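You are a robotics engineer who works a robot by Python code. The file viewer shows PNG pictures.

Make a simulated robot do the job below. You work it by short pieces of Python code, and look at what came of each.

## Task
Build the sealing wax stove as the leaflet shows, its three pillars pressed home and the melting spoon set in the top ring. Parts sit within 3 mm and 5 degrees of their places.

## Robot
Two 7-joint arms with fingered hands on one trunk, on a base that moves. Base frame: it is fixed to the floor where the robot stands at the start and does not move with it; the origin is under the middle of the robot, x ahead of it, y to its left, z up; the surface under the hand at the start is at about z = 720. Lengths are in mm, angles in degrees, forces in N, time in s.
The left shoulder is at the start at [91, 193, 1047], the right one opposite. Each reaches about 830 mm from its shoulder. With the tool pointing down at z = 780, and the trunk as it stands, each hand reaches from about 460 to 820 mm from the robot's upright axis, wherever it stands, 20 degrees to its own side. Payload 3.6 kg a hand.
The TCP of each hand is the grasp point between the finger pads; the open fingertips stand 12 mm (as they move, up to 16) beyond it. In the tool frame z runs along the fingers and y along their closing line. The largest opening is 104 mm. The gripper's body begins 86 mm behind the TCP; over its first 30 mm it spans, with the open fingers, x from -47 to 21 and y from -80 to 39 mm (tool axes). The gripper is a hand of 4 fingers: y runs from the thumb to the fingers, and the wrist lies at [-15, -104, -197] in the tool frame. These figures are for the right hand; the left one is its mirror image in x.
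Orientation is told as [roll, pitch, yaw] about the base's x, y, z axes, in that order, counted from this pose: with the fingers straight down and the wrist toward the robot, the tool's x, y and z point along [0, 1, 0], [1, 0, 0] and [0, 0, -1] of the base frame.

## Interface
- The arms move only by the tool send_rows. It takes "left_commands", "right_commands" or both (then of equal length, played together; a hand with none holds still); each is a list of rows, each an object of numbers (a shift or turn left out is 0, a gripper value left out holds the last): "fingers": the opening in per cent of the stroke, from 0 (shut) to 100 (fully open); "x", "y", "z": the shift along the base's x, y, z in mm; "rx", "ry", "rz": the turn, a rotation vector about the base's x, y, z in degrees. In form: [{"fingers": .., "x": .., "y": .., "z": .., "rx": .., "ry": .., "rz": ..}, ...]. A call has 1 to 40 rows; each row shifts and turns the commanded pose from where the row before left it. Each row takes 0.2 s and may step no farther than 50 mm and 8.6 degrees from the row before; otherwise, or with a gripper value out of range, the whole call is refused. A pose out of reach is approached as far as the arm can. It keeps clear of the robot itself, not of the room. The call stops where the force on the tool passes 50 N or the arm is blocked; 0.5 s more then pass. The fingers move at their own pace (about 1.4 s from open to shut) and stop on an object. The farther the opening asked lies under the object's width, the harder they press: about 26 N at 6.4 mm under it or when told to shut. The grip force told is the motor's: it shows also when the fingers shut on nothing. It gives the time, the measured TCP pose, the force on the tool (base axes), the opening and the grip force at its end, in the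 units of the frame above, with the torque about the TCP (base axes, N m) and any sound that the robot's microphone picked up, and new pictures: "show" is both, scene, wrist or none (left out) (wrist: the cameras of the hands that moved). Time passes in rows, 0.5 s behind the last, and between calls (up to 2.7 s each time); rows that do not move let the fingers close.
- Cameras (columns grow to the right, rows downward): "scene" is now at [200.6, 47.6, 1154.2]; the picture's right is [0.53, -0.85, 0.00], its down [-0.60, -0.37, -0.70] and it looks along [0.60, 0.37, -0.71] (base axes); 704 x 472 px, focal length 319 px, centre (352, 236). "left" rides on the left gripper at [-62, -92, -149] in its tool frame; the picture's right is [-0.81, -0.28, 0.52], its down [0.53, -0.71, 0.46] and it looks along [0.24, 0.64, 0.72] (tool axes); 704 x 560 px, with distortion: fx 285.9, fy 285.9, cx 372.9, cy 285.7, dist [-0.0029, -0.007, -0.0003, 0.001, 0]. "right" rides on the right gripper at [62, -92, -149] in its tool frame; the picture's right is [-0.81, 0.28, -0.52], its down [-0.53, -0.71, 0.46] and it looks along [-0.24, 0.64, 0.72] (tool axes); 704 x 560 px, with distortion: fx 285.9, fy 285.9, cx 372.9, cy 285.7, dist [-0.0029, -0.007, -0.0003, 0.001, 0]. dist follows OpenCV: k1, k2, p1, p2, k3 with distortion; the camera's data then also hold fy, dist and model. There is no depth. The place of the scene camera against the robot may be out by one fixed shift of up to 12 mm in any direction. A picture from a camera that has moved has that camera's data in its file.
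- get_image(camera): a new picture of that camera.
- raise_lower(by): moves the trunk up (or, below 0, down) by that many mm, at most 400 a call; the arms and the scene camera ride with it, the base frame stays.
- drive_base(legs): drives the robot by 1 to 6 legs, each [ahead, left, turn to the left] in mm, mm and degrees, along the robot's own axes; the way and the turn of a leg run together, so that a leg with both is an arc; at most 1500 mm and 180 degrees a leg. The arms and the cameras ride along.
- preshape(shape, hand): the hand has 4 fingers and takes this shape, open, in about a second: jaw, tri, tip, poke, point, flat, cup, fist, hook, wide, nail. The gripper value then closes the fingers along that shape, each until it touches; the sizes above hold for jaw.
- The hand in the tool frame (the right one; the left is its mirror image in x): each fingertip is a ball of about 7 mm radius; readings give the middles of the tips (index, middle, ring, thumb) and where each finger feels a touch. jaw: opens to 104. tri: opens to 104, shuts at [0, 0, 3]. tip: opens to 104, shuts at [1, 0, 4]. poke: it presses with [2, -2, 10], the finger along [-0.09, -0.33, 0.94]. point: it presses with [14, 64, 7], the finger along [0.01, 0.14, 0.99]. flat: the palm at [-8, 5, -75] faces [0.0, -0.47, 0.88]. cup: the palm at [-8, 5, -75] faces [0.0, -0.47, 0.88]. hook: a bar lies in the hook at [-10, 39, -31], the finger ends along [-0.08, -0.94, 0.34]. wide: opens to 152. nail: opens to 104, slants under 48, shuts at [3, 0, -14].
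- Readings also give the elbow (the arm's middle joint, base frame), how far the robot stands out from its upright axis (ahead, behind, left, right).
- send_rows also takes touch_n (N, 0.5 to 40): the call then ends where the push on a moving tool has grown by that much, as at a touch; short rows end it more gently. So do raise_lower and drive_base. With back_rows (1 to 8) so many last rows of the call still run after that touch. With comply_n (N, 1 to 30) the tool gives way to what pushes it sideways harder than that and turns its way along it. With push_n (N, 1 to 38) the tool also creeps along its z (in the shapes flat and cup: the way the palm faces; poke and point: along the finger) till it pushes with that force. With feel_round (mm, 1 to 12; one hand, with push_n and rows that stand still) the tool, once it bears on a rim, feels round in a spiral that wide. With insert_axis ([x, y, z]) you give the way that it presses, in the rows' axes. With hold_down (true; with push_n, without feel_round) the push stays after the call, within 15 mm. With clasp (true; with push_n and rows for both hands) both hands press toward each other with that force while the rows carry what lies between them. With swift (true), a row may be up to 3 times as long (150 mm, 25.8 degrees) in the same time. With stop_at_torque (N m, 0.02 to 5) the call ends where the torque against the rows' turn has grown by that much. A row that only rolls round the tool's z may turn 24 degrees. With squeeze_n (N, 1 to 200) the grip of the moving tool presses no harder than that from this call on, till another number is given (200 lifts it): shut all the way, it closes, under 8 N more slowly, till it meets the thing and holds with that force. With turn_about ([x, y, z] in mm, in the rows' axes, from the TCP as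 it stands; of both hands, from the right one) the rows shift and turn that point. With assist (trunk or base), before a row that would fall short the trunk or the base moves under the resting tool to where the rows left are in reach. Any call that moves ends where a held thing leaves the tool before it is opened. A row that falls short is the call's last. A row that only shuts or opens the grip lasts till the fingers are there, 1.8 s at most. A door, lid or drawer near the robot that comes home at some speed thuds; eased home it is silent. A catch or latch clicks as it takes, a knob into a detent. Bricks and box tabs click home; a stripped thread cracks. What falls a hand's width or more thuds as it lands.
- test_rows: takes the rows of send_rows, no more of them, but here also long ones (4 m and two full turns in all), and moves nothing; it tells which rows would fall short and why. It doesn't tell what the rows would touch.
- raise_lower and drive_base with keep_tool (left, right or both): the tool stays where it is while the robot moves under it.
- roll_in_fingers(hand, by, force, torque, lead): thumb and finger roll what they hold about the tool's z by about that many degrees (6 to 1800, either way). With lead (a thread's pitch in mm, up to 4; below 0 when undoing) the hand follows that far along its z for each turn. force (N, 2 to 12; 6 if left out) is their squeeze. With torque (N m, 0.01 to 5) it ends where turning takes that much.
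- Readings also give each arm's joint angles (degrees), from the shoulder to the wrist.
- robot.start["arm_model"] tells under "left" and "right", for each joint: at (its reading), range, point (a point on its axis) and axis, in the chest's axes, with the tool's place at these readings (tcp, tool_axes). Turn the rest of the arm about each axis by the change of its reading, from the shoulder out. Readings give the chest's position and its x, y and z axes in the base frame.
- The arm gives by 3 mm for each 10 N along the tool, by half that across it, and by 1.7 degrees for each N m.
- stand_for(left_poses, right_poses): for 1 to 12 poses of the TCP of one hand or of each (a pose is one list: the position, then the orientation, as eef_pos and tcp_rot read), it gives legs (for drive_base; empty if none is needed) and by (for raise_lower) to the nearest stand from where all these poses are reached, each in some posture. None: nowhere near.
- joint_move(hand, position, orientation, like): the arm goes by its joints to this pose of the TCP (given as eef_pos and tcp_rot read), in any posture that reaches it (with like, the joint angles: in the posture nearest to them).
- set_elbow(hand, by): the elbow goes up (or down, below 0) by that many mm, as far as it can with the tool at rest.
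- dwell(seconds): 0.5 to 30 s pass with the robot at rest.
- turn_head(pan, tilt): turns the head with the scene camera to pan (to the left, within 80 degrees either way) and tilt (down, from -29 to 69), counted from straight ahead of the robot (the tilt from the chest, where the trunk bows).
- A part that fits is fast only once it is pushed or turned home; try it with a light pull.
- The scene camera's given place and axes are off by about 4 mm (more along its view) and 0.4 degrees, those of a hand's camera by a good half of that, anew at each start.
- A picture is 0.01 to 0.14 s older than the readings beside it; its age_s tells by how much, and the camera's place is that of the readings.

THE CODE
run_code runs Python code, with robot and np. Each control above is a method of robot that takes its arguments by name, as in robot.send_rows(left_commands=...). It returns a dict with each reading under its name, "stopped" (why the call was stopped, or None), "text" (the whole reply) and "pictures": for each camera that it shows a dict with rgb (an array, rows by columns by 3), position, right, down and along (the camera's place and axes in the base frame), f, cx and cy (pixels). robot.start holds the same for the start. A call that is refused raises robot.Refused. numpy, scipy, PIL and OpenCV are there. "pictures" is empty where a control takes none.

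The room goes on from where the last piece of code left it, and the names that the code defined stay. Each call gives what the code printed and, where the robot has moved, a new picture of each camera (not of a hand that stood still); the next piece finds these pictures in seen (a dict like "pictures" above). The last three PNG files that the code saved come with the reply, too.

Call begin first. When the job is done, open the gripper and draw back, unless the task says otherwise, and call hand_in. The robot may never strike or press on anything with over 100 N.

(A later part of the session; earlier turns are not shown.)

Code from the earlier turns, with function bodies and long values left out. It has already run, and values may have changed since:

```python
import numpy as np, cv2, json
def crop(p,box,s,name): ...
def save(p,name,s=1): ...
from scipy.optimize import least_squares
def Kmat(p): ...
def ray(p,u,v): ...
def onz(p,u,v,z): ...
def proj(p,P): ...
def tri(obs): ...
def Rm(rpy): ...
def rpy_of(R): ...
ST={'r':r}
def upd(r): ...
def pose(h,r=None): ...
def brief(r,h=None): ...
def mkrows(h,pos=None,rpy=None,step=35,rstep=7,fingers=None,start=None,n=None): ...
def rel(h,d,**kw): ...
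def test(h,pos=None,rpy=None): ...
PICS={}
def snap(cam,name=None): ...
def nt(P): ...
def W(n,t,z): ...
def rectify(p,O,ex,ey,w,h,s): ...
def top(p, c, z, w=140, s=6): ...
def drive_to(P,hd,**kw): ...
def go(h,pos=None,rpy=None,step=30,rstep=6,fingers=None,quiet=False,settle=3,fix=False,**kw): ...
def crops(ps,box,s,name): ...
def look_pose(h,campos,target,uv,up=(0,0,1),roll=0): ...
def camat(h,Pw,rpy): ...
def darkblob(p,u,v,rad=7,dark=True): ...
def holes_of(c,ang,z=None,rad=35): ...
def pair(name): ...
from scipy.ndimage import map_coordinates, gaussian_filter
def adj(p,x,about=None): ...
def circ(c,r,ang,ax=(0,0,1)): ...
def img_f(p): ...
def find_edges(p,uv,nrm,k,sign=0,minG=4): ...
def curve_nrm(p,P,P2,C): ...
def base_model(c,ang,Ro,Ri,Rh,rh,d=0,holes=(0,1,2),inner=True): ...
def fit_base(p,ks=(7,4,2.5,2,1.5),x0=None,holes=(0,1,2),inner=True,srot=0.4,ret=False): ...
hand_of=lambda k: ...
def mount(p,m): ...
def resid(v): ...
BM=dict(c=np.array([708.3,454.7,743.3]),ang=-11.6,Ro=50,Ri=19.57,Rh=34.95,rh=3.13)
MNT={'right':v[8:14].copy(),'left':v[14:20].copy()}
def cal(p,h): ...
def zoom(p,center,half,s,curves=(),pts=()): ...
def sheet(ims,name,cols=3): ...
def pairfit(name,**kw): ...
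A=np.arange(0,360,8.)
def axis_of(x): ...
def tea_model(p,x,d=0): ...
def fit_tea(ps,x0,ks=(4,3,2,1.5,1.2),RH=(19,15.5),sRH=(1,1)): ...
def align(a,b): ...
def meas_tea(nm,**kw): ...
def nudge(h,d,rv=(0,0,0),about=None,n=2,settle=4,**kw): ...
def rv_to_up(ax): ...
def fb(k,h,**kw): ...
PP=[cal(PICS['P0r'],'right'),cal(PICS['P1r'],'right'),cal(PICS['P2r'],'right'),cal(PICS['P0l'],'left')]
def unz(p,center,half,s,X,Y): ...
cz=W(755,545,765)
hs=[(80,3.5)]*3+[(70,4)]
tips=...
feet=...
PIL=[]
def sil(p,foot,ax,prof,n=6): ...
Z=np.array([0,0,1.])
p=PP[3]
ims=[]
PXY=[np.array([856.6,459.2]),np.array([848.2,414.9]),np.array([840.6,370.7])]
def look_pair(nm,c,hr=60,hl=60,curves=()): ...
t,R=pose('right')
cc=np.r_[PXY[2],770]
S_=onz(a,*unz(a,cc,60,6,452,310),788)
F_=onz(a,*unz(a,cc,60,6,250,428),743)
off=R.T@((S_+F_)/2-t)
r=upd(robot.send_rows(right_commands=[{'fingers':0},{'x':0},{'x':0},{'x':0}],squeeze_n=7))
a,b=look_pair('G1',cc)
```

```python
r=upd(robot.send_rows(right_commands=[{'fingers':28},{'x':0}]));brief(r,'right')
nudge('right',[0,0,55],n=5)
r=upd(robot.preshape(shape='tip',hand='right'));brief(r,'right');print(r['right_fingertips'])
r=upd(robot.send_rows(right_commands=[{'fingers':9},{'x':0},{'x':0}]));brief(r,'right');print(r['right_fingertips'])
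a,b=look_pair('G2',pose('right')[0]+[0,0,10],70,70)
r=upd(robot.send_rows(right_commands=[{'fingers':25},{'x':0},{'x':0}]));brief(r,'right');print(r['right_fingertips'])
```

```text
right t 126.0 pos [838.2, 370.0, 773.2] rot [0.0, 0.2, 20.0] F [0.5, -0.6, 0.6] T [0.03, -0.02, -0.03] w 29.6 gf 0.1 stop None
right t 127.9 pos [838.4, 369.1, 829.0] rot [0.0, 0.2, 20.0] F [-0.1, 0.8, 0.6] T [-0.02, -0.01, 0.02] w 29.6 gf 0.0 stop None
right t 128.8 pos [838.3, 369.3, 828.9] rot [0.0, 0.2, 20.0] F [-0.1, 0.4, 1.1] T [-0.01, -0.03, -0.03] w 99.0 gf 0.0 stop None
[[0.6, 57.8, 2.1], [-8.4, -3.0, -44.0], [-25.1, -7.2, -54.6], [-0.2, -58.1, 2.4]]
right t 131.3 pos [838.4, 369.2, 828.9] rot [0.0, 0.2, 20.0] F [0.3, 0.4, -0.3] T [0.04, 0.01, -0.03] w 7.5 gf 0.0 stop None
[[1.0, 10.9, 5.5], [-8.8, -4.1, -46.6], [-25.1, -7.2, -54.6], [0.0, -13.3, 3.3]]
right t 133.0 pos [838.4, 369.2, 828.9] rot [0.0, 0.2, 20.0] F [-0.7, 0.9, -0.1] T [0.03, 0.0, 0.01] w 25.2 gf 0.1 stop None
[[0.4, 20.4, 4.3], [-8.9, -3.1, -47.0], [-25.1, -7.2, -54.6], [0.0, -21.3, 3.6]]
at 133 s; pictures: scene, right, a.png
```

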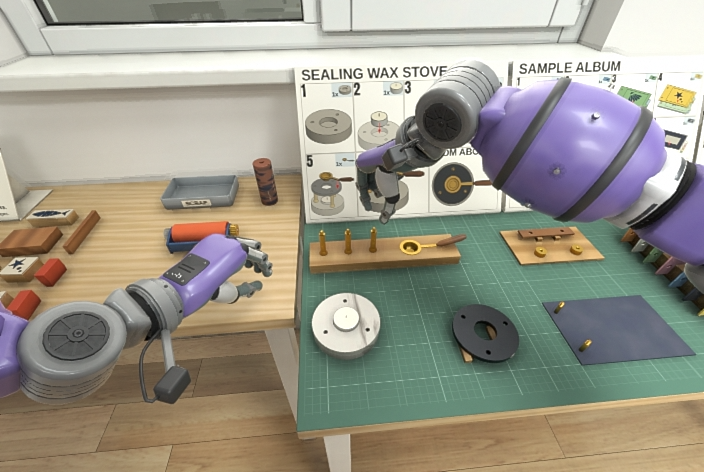

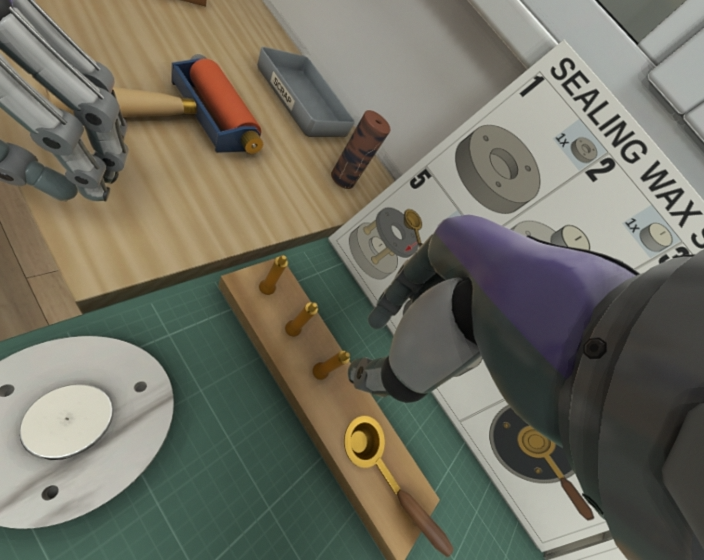

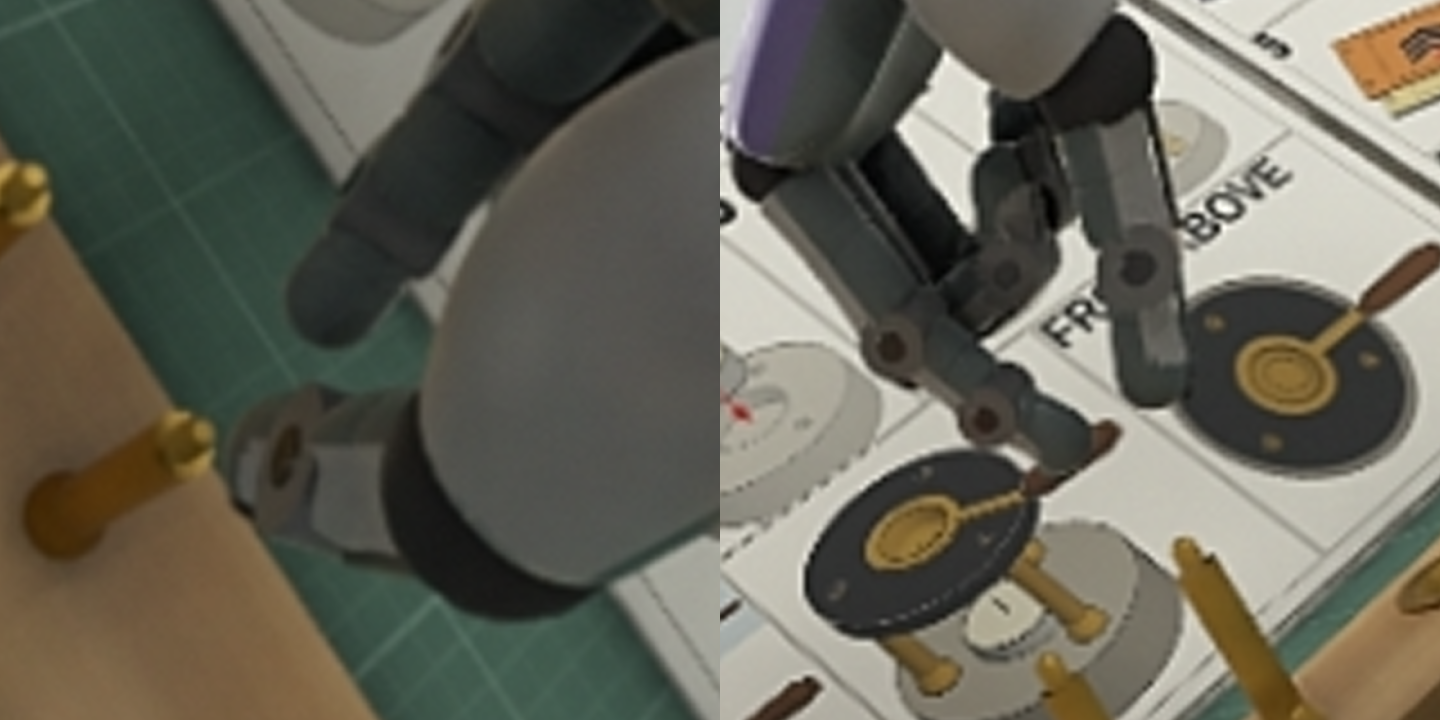

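```python
R=Rm([0,0,20])
go('right',np.r_[PXY[2],779]-R@np.array([0.4,-0.7,0]),[0,0,20],step=6)
a,b=look_pair('G3',cc)
def pil_pts(p,x,prof,side_only=True):
    pass
def fit_shaft(ps,x0,h0=8,h1=44,rad=4.5,ks=(4,2.5,1.5,1.2),tilt_sd=30,excl=None):
    """x: foot x,y, tilt x, tilt y ; foot z fixed = x0[2]"""
    x=np.array(x0,float);z0=x[2]
    def pts(p,x): return sil(p,np.r_[x[:2],z0],axis_of(x[3:5]),[(h0,h1,rad)])
    for k in ks:
        obs=[]
        for p in ps:
            P=pts(p,x);ax=axis_of(x[3:5]);ft=np.r_[x[:2],z0];C=ft+np.outer((P-ft)@ax,ax)
            uv,n=curve_nrm(p,P,P+ax*.5,C);e,ok=find_edges(p,uv,n,k,minG=4);obs.append((p,ok,e,n))
        f=lambda x:np.concatenate([((proj(p,pts(p,x)[ok])-e[ok])*n[ok]).sum(1)/0.3 for p,ok,e,n in obs]+[x[3:5]/tilt_sd,[x[2]-z0]])
        x=least_squares(f,x,loss='cauchy',f_scale=max(1,k/1.5)).x
    r_=f(x)[:-3]*.3
    return x,(int((abs(r_)<.6).sum()),len(r_))
x,q=fit_shaft([a],np.r_[PXY[2],741.3,0,0],tilt_sd=0.05);t,R=pose('right');print(x,q,R.T@(np.r_[x[:2],t[2]]-t))
cv_=lambda p:[sil(p,x[:3],Z,[(6,46,4.5)]),circ(x[:3]+46.7*Z,4.5,A*3),circ(x[:3],6.5,A*3),(np.array([t+R@np.array(f) for f in ST['r']['right_fingertips']]),(0,255,0))]
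sheet([zoom(a,cc,60,6,cv_(a)),zoom(b,cc,60,6,cv_(b))],'a.png',2)
```

```text
right t 135.5 pos [841.7, 371.4, 780.4] rot [-0.4, -0.3, 19.6] F [-0.4, 0.6, 0.2] T [0.03, -0.02, 0.01] w 25.2 gf 0.1 stop None
[836.85 372.23 741.3   -0.    -0.01] (23, 25) [ 2.45 -4.39 -0.04]
at 136 s; pictures: scene, right, a.png
```

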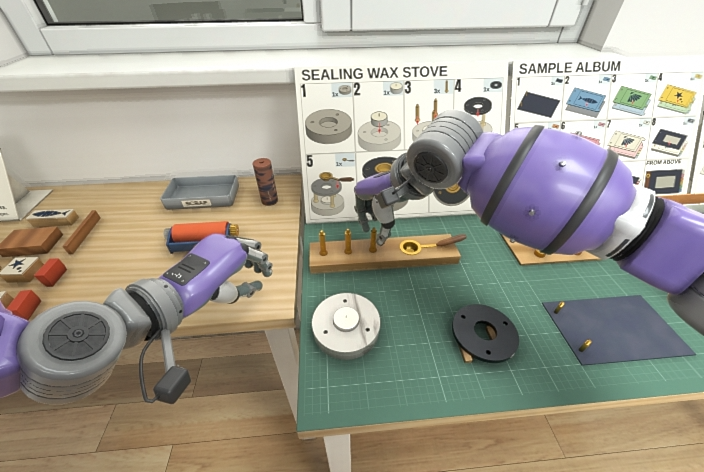

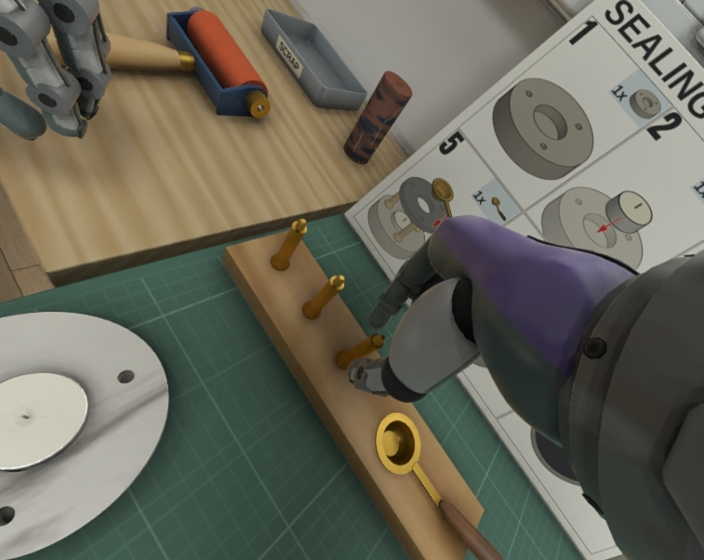

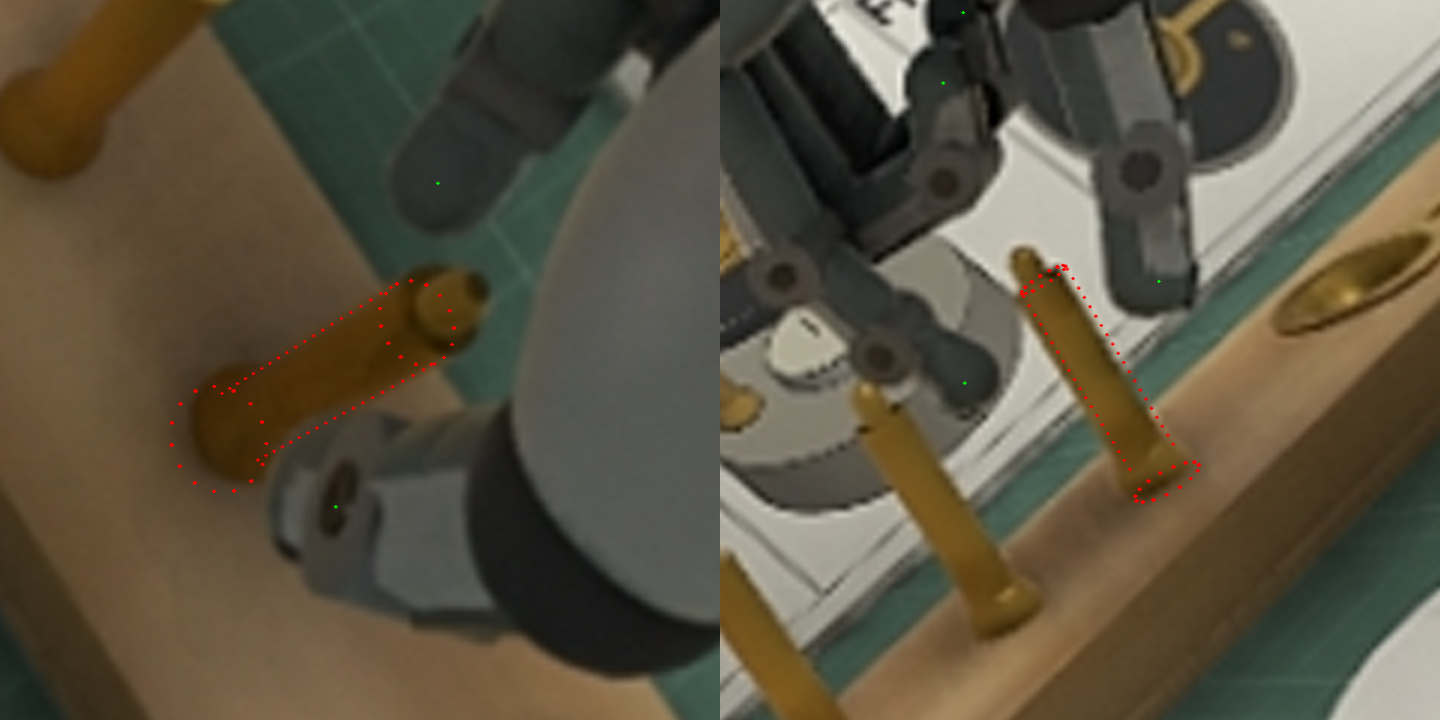

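```python
def rev_points(prof_h,prof_r,idx,ang,foot,ax):
    """points at fractional profile index idx and angle ang"""
    h=np.interp(idx,np.arange(len(prof_h)),prof_h);r_=np.interp(idx,np.arange(len(prof_r)),prof_r)
    e1=np.array([1.,0,0]);e1-=ax*(e1@ax);e1/=np.linalg.norm(e1);e2=np.cross(ax,e1)
    return foot+h[:,None]*ax+r_[:,None]*(np.cos(ang)[:,None]*e1+np.sin(ang)[:,None]*e2)
from scipy.spatial import cKDTree
def rev_sil(p,ph,pr,foot,ax,spacing=1.2,S_=8):
    n=len(ph);ang=np.radians(np.arange(0,360,4.))
    rings=[proj(p,rev_points(ph,pr,np.full(len(ang),float(i)),ang,foot,ax)) for i in range(n)]
    allp=np.vstack(rings);o=allp.min(0)-4;sz=((allp.max(0)+4-o)*S_).astype(int)
    m=np.zeros((sz[1],sz[0]),np.uint8)
    for i in range(n-1):
        hull=cv2.convexHull((((np.vstack(rings[i:i+2])-o)*S_)*16).astype(np.int32));cv2.fillConvexPoly(m,hull,255,8,4)
    c=max(cv2.findContours(m,cv2.RETR_EXTERNAL,cv2.CHAIN_APPROX_NONE)[0],key=len)[:,0].astype(float)
    cs=gaussian_filter(c,(4,0),mode='wrap');t=np.roll(cs,-3,0)-np.roll(cs,3,0);nn=np.stack([-t[:,1],t[:,0]],1);nn/=np.linalg.norm(nn,axis=1)[:,None]+1e-9
    st=max(1,int(spacing*S_));c=c[::st]/S_+o;nn=nn[::st]
    idx=np.concatenate([np.linspace(i,i+1,max(2,int(np.hypot(ph[i+1]-ph[i],pr[i+1]-pr[i])*3)),endpoint=False) for i in range(n-1)]+[[n-1.]])
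    I,Ag=np.meshgrid(idx,ang);I=I.ravel();Ag=Ag.ravel()
    uv=proj(p,rev_points(ph,pr,I,Ag,foot,ax))
    if (((c-c.mean(0))*nn).sum(1)).mean()<0: nn=-nn
    _,j=cKDTree(uv).query(c+nn*0.6)
    return I[j],Ag[j],nn
def fit_rev(ps,x0,model,prior,ks=(3,2,1.5,1.2),keep=None,minG=4):
    """model(x)-> list of (ph,pr,foot,ax)"""
    x=np.array(x0,float)
    for k in ks:
        obs=[]
        for ip,p in enumerate(ps):
            for im_,(ph,pr,ft,ax) in enumerate(model(x)):
                I,Ag,n=rev_sil(p,ph,pr,ft,ax);P=rev_points(ph,pr,I,Ag,ft,ax);uv=proj(p,P)
                e,ok=find_edges(p,uv,n,k,minG=minG)
                if keep: ok&=keep(ip,p,P,uv,np.interp(I,np.arange(len(ph)),ph))
                obs.append((p,im_,I[ok],Ag[ok],e[ok],n[ok]))
        def f(x):
            M=model(x)
            return np.concatenate([((proj(p,rev_points(M[i][0],M[i][1],I,Ag,M[i][2],M[i][3]))-e)*n).sum(1)/0.3 for p,i,I,Ag,e,n in obs if len(I)]+[prior(x)])
        s=least_squares(f,x,loss='cauchy',f_scale=max(1,k/1.5));x=s.x
    r_=f(x)[:-len(prior(x))]*.3
    sd=np.sqrt(np.diag(np.linalg.pinv(s.jac.T@s.jac)))
    return x,sd,(int((abs(r_)<.6).sum()),len(r_))
def sil_pts(p,ph,pr,ft,ax):
    I,Ag,n=rev_sil(p,ph,pr,ft,ax);return rev_points(ph,pr,I,Ag,ft,ax)
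def prof(d): # foot h, cone top h, shoulder h, tip h, r foot, r shaft, r pin
    return np.array([0,d[0],d[1],d[2],d[2],d[3]-2.2,d[3]]),np.array([d[4],d[4],d[5],d[5],d[6],d[6],d[6]*.45])
d0=np.array([3,7,46.7,54,6.5,4.5,2.5])
PP=[fb('P0r','right'),fb('P1r','right'),fb('P2r','right'),fb('P0l','left')]
print([(p['x'],p['fit']) for p in PP])
mod=lambda x:[(*prof(x[7:]),np.r_[x[2*j:2*j+2],x[6]],Z) for j in range(3)]
x,sd,q=fit_rev(PP,np.r_[np.concatenate(PXY),741.3,d0],mod,lambda x:(x[7:]-d0)/2)
print(x,sd,q)
ims=[zoom(p,mod(x)[j][2]+[0,0,28],35,6,[sil_pts(p,*mod(x)[j])]) for j in (0,2) for p in PP]
sheet(ims,'a.png',4)
```

```text
[(array([-0.62, -0.85, -0.95,  0.02,  0.01, -0.06]), (114, 138, 0.18)), (array([ 0.23, -0.03,  0.31, -0.05,  0.01, -0.06]), (114, 138, 0.12)), (array([-0.56, -0.68, -0.05,  0.17, -0.01,  0.  ]), (138, 138, 0.14)), (array([ 0.48,  0.62, -0.54,  0.03, -0.11, -0.04]), (138, 138, 0.15))]
[856.57 458.83 848.61 414.59 840.62 370.37 741.05   1.56   6.99  46.77  53.33   7.45   4.83   2.82] [0.04 0.03 0.04 0.03 0.04 0.03 0.07 0.23 0.38 0.19 0.13 0.03 0.02 0.07] (884, 921)
at 136 s; pictures: a.png
```

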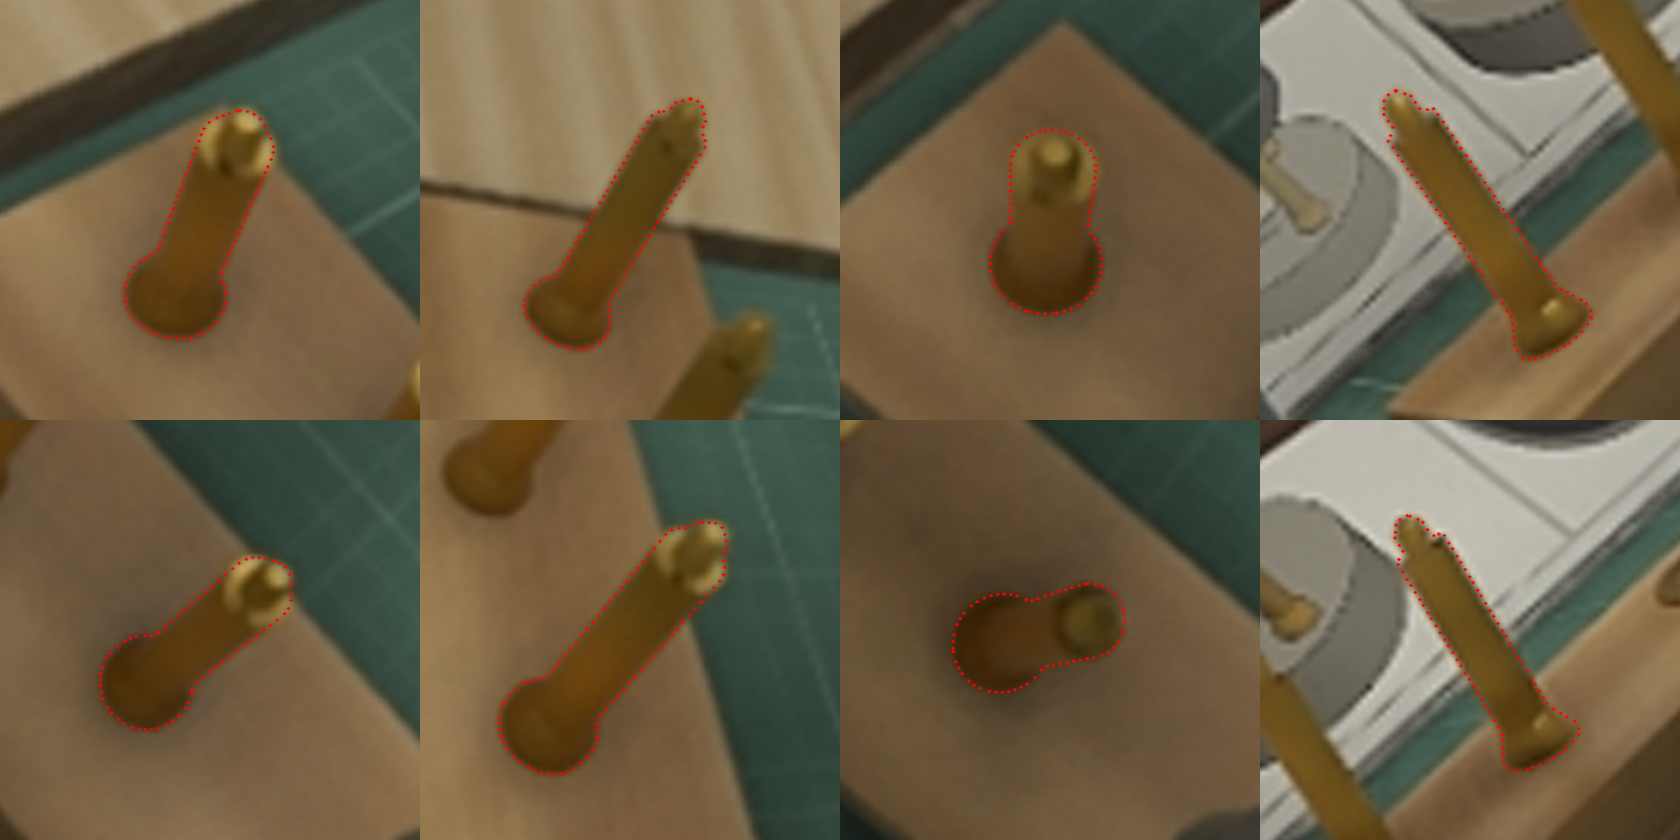

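```python
DP=x[7:].copy();PXY=[x[0:2].copy(),x[2:4].copy(),x[4:6].copy()];ZR=x[6]
PH,PR=prof(DP)
acc=[]
for k,p in PICS.items():
    if 'read' in p and (k[0]=='T' or k in('B2','B3') or k.endswith('r')):
        t,R=pose('right',p['read']);acc.append(np.r_[R.T@(p['position']-t),R.T@p['right'],R.T@p['down'],R.T@p['along']])
m=np.mean(acc,0);U_,_,V_=np.linalg.svd(m[3:].reshape(3,3));Mx=U_@V_
CT=mount(dict(position=m[:3],right=Mx[0],down=Mx[1],along=Mx[2]),MNT['right']);print(CT)
def tcp_cam(a):
    R=np.stack([a['right'],a['down'],a['along']],1)@np.stack([CT['right'],CT['down'],CT['along']],1).T
    return a['position']-R@CT['position'],R
def pil_in_tool(nm,j):
    a=fb(nm+'r','right')
    x,sd,q=fit_rev([a],PXY[j],lambda x:[(PH,PR,np.r_[x,ZR],Z)],lambda x:(x-PXY[j])/3)
    t,R=tcp_cam(a);o=R.T@(np.r_[x,t[2]-4]-t);print('cam',a['x'],a['fit'],'pillar',x,q,'tcp',t,'in tool',o)
    return o,R
o,R=pil_in_tool('G3',2)
nudge('right',R@np.array([o[0]-0.4,o[1]+0.6,0]))
pair('G4');o,R=pil_in_tool('G4',2)
```

```text
{'position': array([  64.26,  -92.24, -152.82]), 'right': array([-0.81,  0.27, -0.52]), 'down': array([-0.53, -0.72,  0.45]), 'along': array([-0.25,  0.64,  0.73])}
cam [ 0.27 -1.08 -0.39 -0.04  0.06 -0.14] (73, 138, 0.2) pillar [840.49 369.79] (85, 94) tcp [841.19 370.69 779.58] in tool [-0.6  -0.96  4.  ]
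right t 137.3 pos [842.0, 369.9, 779.9] rot [-0.4, -0.3, 19.6] F [0.0, -0.8, 1.0] T [0.0, -0.01, -0.02] w 25.2 gf 0.1 stop None
cam [ 0.21 -0.55  0.79 -0.03  0.05 -0.29] (73, 138, 0.2) pillar [840.62 369.74] (86, 104) tcp [840.9  369.76 779.79] in tool [ 0.1  -0.28  4.  ]
at 138 s; pictures: scene
```

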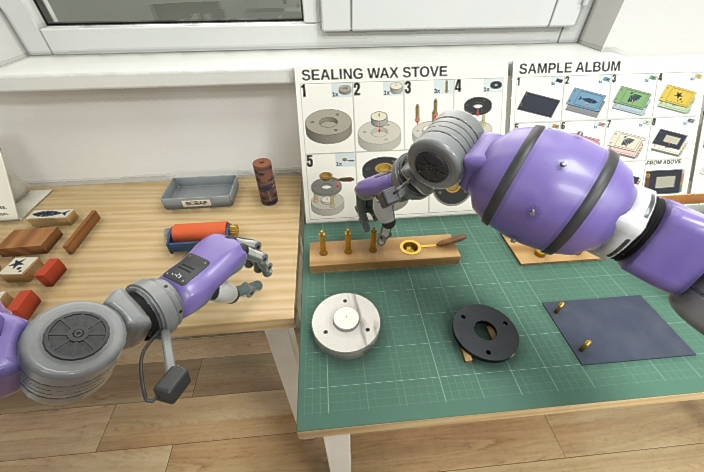

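```python
r=upd(robot.send_rows(right_commands=[{'fingers':0},{'x':0},{'x':0},{'x':0}],squeeze_n=14))
brief(r,'right');print(r['right_fingertips'],r.get('right_touch'),r.get('right_mean force'))
r=upd(robot.dwell(seconds=1.5));brief(r,'right');print(r['right_fingertips'],r.get('right_touch'),r.get('right_mean force'))
a,b=look_pair('G5',cc)
```

```text
right t 139.9 pos [842.0, 369.9, 779.7] rot [-0.4, -0.3, 19.6] F [-0.7, -0.4, -0.1] T [-0.02, -0.05, 0.0] w 3.8 gf 9.0 stop None
[[1.6, 8.5, 4.9], [-9.7, -3.2, -58.4], [-24.9, -5.9, -65.3], [3.2, -11.9, 2.9]] [[1.3, 2.8, 4.1], None, None, [2.3, -5.5, 3.4]] [0.14, 0.28, 0.12]
right t 141.4 pos [842.1, 370.1, 779.8] rot [-0.4, -0.3, 19.6] F [1.0, 0.0, 0.0] T [0.02, -0.01, 0.02] w 3.9 gf 13.3 stop None
[[1.6, 8.5, 4.9], [-9.0, -2.0, -58.6], [-24.6, -4.4, -65.8], [0.8, -11.5, 2.8]] [[1.4, 4.1, 4.8], None, None, [1.2, -6.4, 3.4]] [-0.04, 0.2, -0.14]
at 142 s; pictures: scene, right, a.png
```

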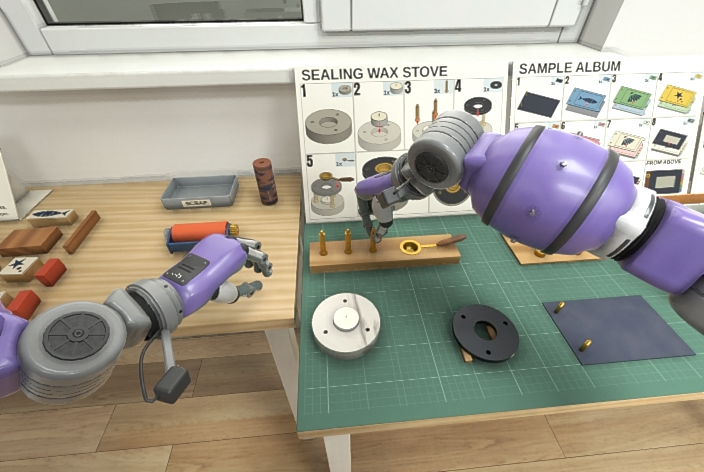

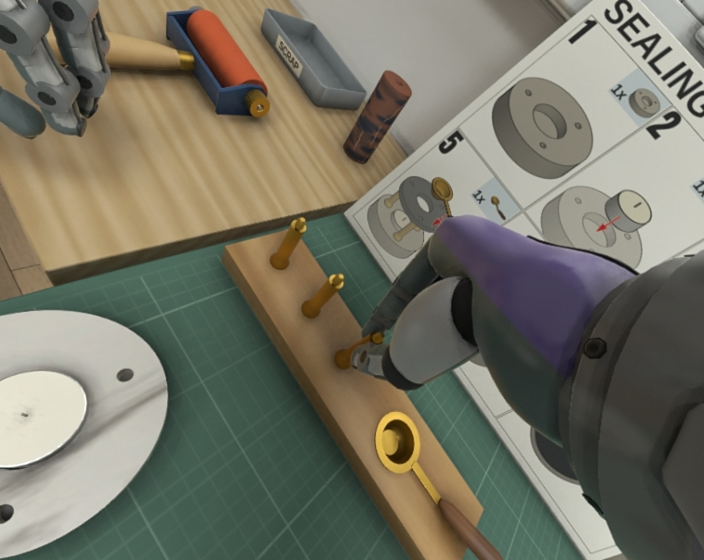

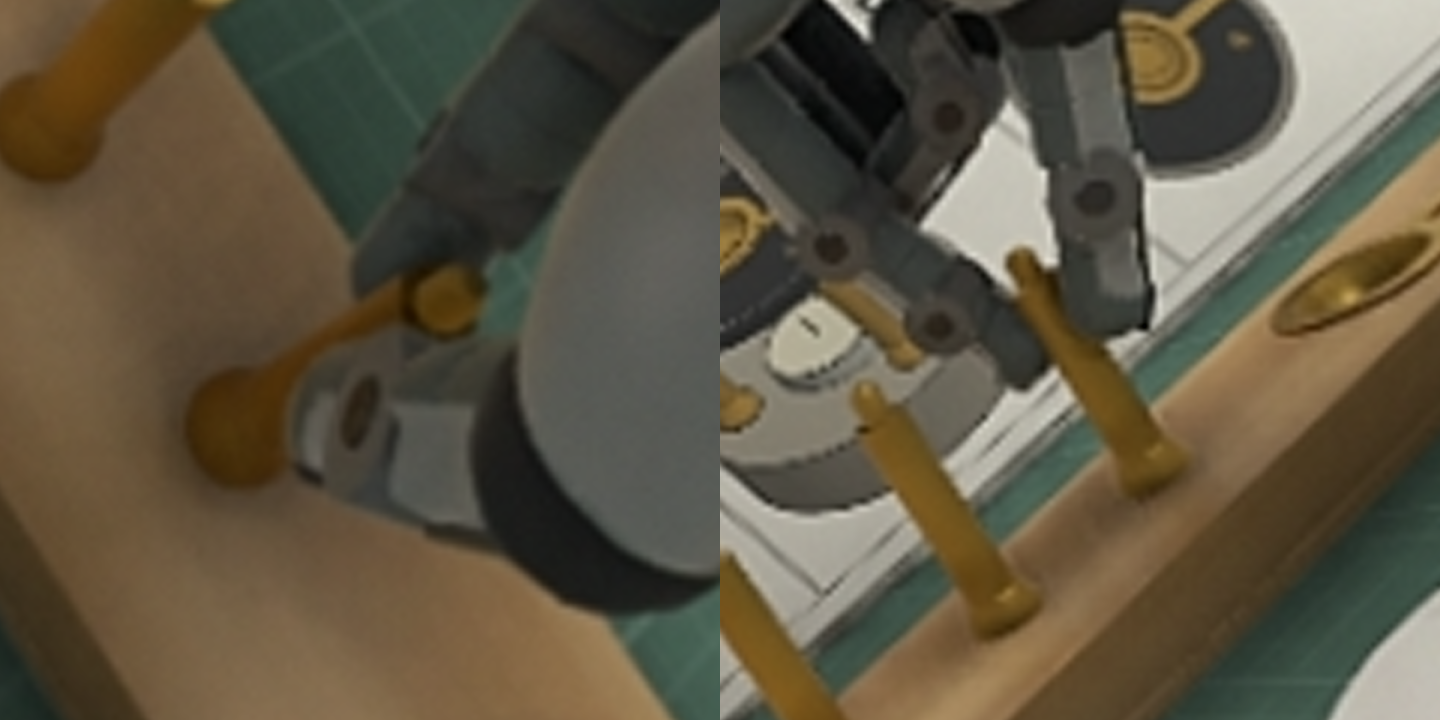

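```python
r=upd(robot.send_rows(right_commands=[{'z':1.5}]*10+[{'z':3}]*5+[{'x':0}]*3,touch_n=6))
brief(r,'right');print(r['right_fingertips'],r.get('right_touch'),r.get('right_mean force'))
a,b=look_pair('G6',cc+[0,0,20])
```

```text
right t 145.7 pos [839.9, 370.6, 809.3] rot [-0.4, -0.3, 19.6] F [0.2, -0.3, -1.3] T [0.02, -0.02, -0.04] w 4.8 gf 14.1 stop None
[[0.9, 6.8, 4.0], [-9.0, -2.0, -58.6], [-24.6, -4.4, -65.8], [-0.8, -11.7, 1.6]] [[1.0, 3.4, 3.6], None, None, [1.3, -6.1, 2.8]] [-0.19, -0.19, -0.48]
at 146 s; pictures: scene, right, a.png
```

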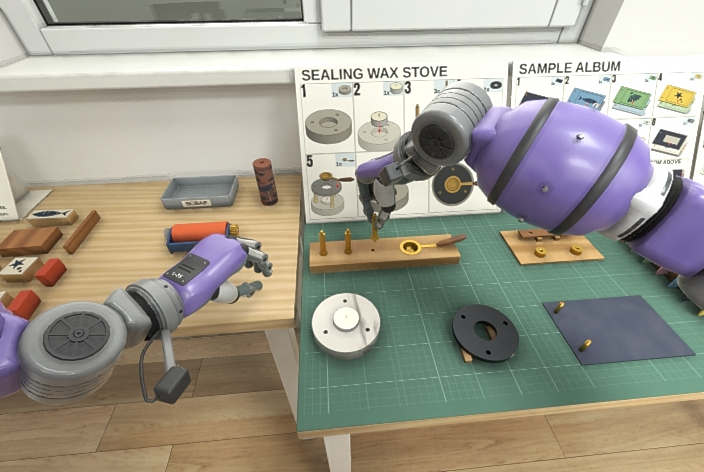

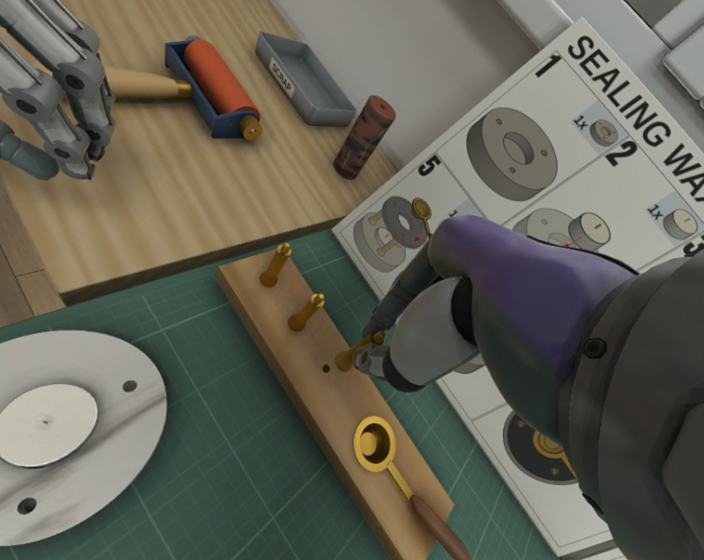

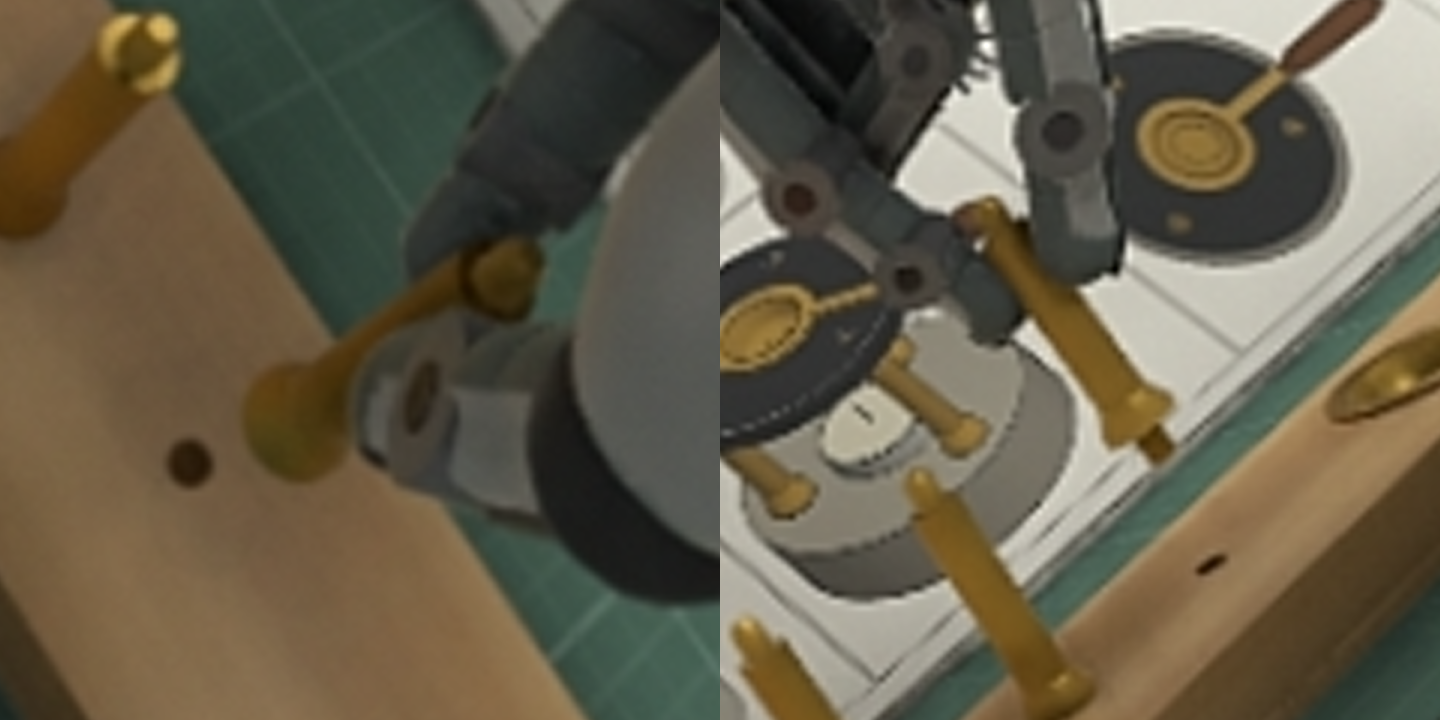

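```python
HO=holes_of(BM['c'],BM['ang'],rad=BM['Rh']);print(HO)
R=Rm([0,0,25]);ft_t=np.array([1.2,-1.3,38.7])
go('right',[815,375,815],[0,0,22],step=10,quiet=True)
go('right',HO[0]+[0,0,25]-R@ft_t,[0,0,25],step=12,quiet=True)
go('right',HO[0]+[0,0,16]-R@ft_t,[0,0,25],step=5)
def prof2(L=8.5,rp=2.85):
    return np.r_[-L,-L+0.6,0,PH],np.r_[rp-.5,rp,rp,PR]
def meas_pil(nm,j,x0=None,free=False,holes=None,hs=45,new=True):
    if new: pair(nm)
    holes=holes if holes is not None else (0,1,2)
    a=fb(nm+'r','right',holes=holes);b=fb(nm+'l','left',holes=holes)
    t,R=tcp_cam(a)
    if x0 is None:
        u=R@PG['u'];x0=np.r_[t+R@PG['ft'],np.degrees(np.arctan(u[:2]/u[2]))]
    def keep(ip,p,P,uv,h):
        k=(P[:,2]>BM['c'][2]+0.3)
        if ip==1: k&=(h<27)|(h>44)
        else:
            # drop the side hidden by thumb and the part against the index
            c0=proj(p,[t+R@PG['ft'],t+R@(PG['ft']+PG['u']*50)]);d=c0[1]-c0[0];d/=np.linalg.norm(d)
            side=(uv-c0[0])@np.array([-d[1],d[0]])
            k&=((h<3)&(side<6))|((h<27)&(side<0))|(h>45)
        return k
    if free:
        mod=lambda x:[(*prof2(x[5],x[6]),x[:3],axis_of(x[3:5]))];x0=np.r_[x0,8.5,2.85]
    else: mod=lambda x:[(*prof2(*PG['pin']),x[:3],axis_of(x[3:5]))]
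    x,sd,q=fit_rev([a,b],x0,mod,lambda x:(x-x0)/8,ks=(5,3.5,2.5,1.5,1.2),keep=keep)
    ax=axis_of(x[3:5]);tip=x[:3]-ax*PG['pin'][0]
    print('cams',a['x'],a['fit'],b['x'],b['fit'])
    print('foot',x[:3]-HO[j],'tip',tip-HO[j],'tilt',x[3:],'sd',sd,q,'| in tool',R.T@(x[:3]-t),R.T@ax*100)
    PG['last']=(R.T@(x[:3]-t),R.T@ax)
    cv_=lambda p:[sil_pts(p,*mod(x)[0]),(circ(HO[j],3.13,A*3),(0,0,255))]
    c=x[:3]+[0,0,18]
    sheet([zoom(a,c,hs,360/hs,cv_(a)),zoom(b,c,hs*1.4,360/hs/1.4,cv_(b))],'a.png',2)
    return x,tip
PG=dict(ft=ft_t,u=np.array([0,0,-1.]),pin=(8.5,2.85))
x,tip=meas_pil('H0',0,free=True)
```

```text
[[742.54 447.67 743.3 ]
 [697.27 487.86 743.3 ]
 [685.1  428.56 743.3 ]]
right t 151.1 pos [743.7, 446.9, 796.6] rot [-0.2, -0.3, 25.0] F [0.5, 0.2, -0.7] T [-0.01, 0.0, 0.0] w 4.9 gf 13.8 stop None
cams [-0.93 -0.74 -1.56 -0.15 -0.01 -0.06] (129, 138, 0.14) [ 0.52  0.61 -0.52  0.02 -0.12 -0.04] (135, 138, 0.14)
foot [-0.91 -2.42 16.06] tip [-1.29 -2.79  7.58] tilt [2.56 2.49 8.19 2.43] sd [0.07 0.08 0.1  0.14 0.18 0.17 0.11] (144, 157) | in tool [ 0.41 -2.82 37.16] [  1.57   6.57 -99.77]
at 152 s; pictures: scene, right, a.png
```

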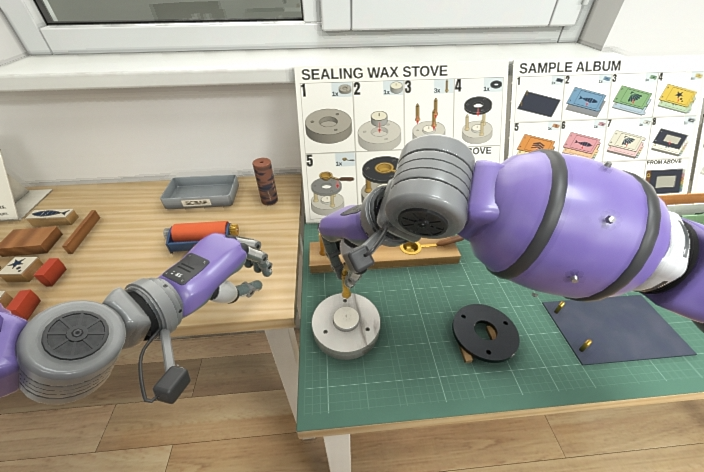

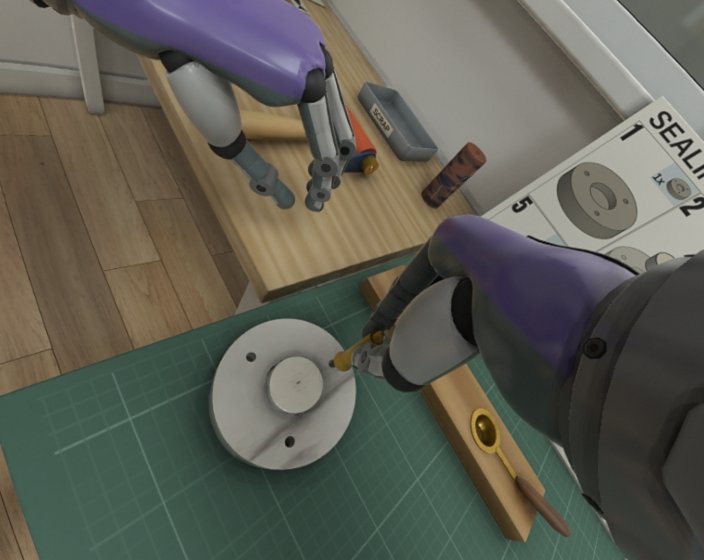

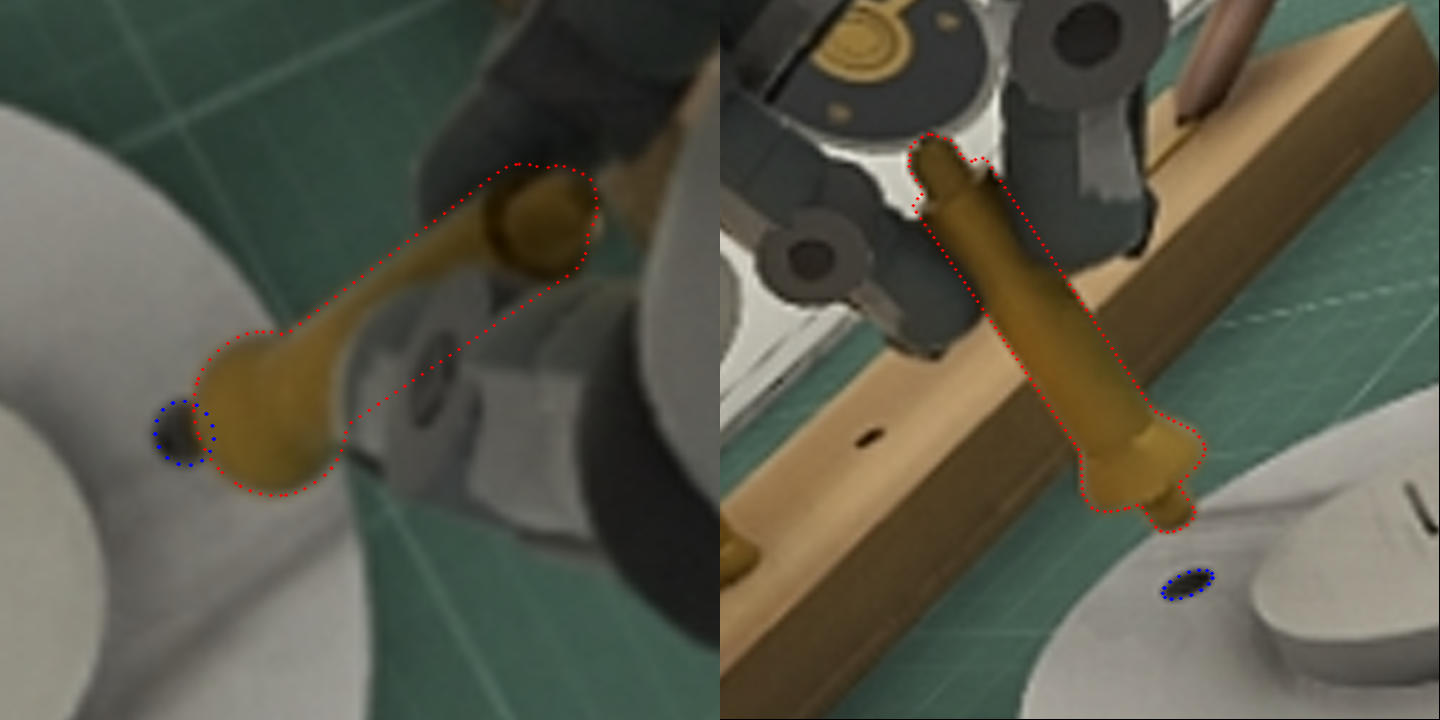

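```python
b=fb('H0l','left');a=fb('H0r','right')
def prof3(d): # L, rp, foot h, cone top, shoulder, tip, r foot, r shaft, r pin
    return np.r_[-d[0],-d[0]+1,0,0,d[2],d[3],d[4],d[4],d[5]-2.2,d[5]],np.r_[d[1]-.7,d[1],d[1],d[6],d[6],d[7],d[7],d[8],d[8],d[8]*.45]
dd0=np.array([8.5,2.7,2.5,7,45.8,53.3,7.2,4.7,2.7])
views=[b,PP[3],PP[1],PP[0],a]
xs=x[:5].copy()
def fit_multi(x0):
    x=np.array(x0)
    mods=lambda x,ip:([(*prof3(x[:9]),x[9:12],axis_of(x[12:14]))] if ip in(0,4) else [(prof3(x[:9])[0][3:],prof3(x[:9])[1][3:],np.r_[x[15+2*j:17+2*j],x[14]],Z) for j in range(3)])
    for k in (3,2,1.5,1.2):
        obs=[]
        for ip,p in enumerate(views):
            for im_,(ph,pr,ft,ax) in enumerate(mods(x,ip)):
                I,Ag,n=rev_sil(p,ph,pr,ft,ax,spacing=.7);uv=proj(p,rev_points(ph,pr,I,Ag,ft,ax));e,ok=find_edges(p,uv,n,k)
                h=np.interp(I,np.arange(len(ph)),ph)
                if ip==0: ok&=(h<27)|(h>44)
                if ip==4:
                    c0=proj(p,[ft,ft+ax*50]);d=c0[1]-c0[0];d/=np.linalg.norm(d);side=(uv-c0[0])@np.array([-d[1],d[0]]);ok&=((h<3)&(side<6))|((h<27)&(side<0))|(h>45)
                obs.append((ip,p,im_,I[ok],Ag[ok],e[ok],n[ok]))
        def f(x):
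            out=[]
            for ip,p,i,I,Ag,e,n in obs:
                M=mods(x,ip)[i];out.append(((proj(p,rev_points(M[0],M[1],I,Ag,M[2],M[3]))-e)*n).sum(1)/(0.3 if ip in(0,4) else 0.5))
            return np.concatenate(out+[(x[:9]-dd0)/1.5])
        x=least_squares(f,x,loss='cauchy',f_scale=max(1,k/1.5)).x
    return x,mods
xx,mods=fit_multi(np.r_[dd0,xs,741.1,np.concatenate(PXY)]);print(xx[:9],xx[9:12]-HO[0],xx[12:])
sheet([zoom(b,xx[9:12]+[0,0,22],55,8,[sil_pts(b,*mods(xx,0)[0])]),zoom(b,xx[9:12]+[0,0,22],55,8)],'a.png',2)
```

```text
[ 8.15  2.48  1.7   7.74 46.21 53.25  7.39  4.87  2.86] [-0.95 -2.42 15.94] [  2.75   2.27 741.01 856.58 458.83 848.59 414.61 840.66 370.37]
at 152 s; pictures: a.png
```

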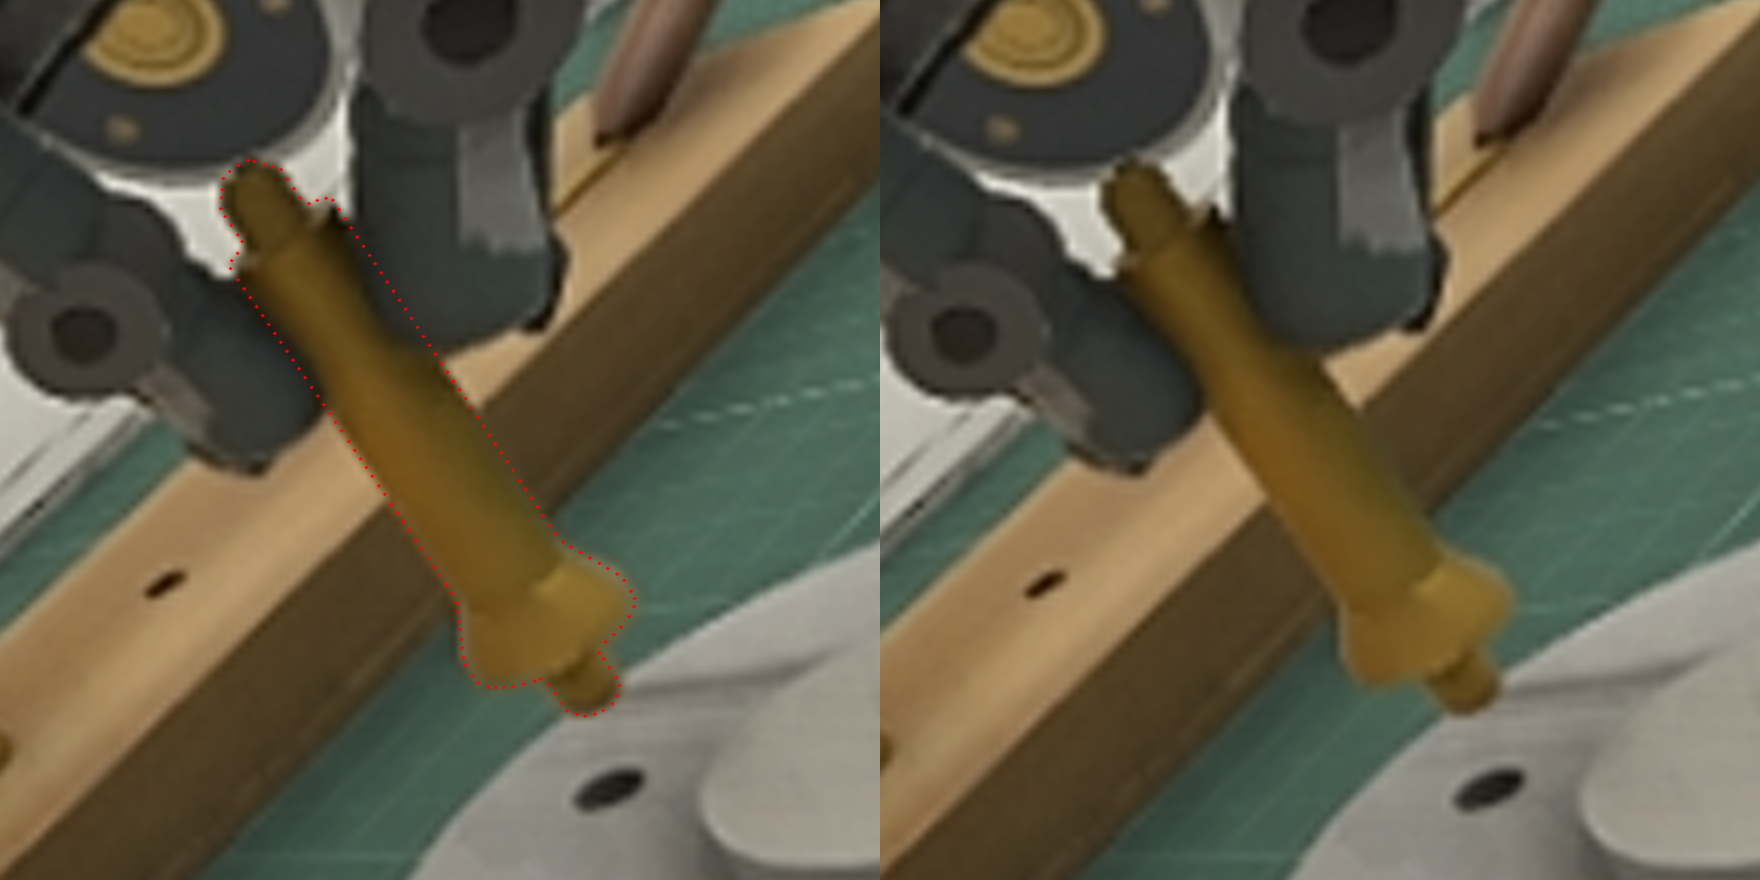

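```python
DD=xx[:9].copy()
prof2=lambda *a:prof3(DD)
PH,PR=[v_[3:] for v_ in prof3(DD)]
PG['pin']=(DD[0],DD[1]);PG['ft'],PG['u']=PG['last']
x=xx[9:14];tip=x[:3]-axis_of(x[3:5])*DD[0]
nudge('right',HO[0]+[0,0,3]-tip,rv_to_up(axis_of(x[3:5])),about=tip,n=3)
x,tip=meas_pil('H1',0,holes=(1,2))
```

```text
right t 153.1 pos [742.6, 447.5, 793.4] rot [0.4, -3.5, 25.0] F [-0.3, 0.4, -1.1] T [0.0, 0.0, -0.01] w 4.9 gf 13.7 stop None
cams [-0.04  0.05 -0.61 -0.25 -0.07 -0.03] (119, 122, 0.15) [ 0.51  0.64 -0.51  0.03 -0.12 -0.03] (118, 122, 0.15)
foot [ 0.2  -0.59 12.21] tip [ 0.2  -0.66  4.07] tilt [-0.01  0.44] sd [0.07 0.08 0.09 0.14 0.17] (140, 157) | in tool [ 0.28 -2.81 37.28] [  1.05   6.42 -99.79]
at 154 s; pictures: scene, right, a.png
```

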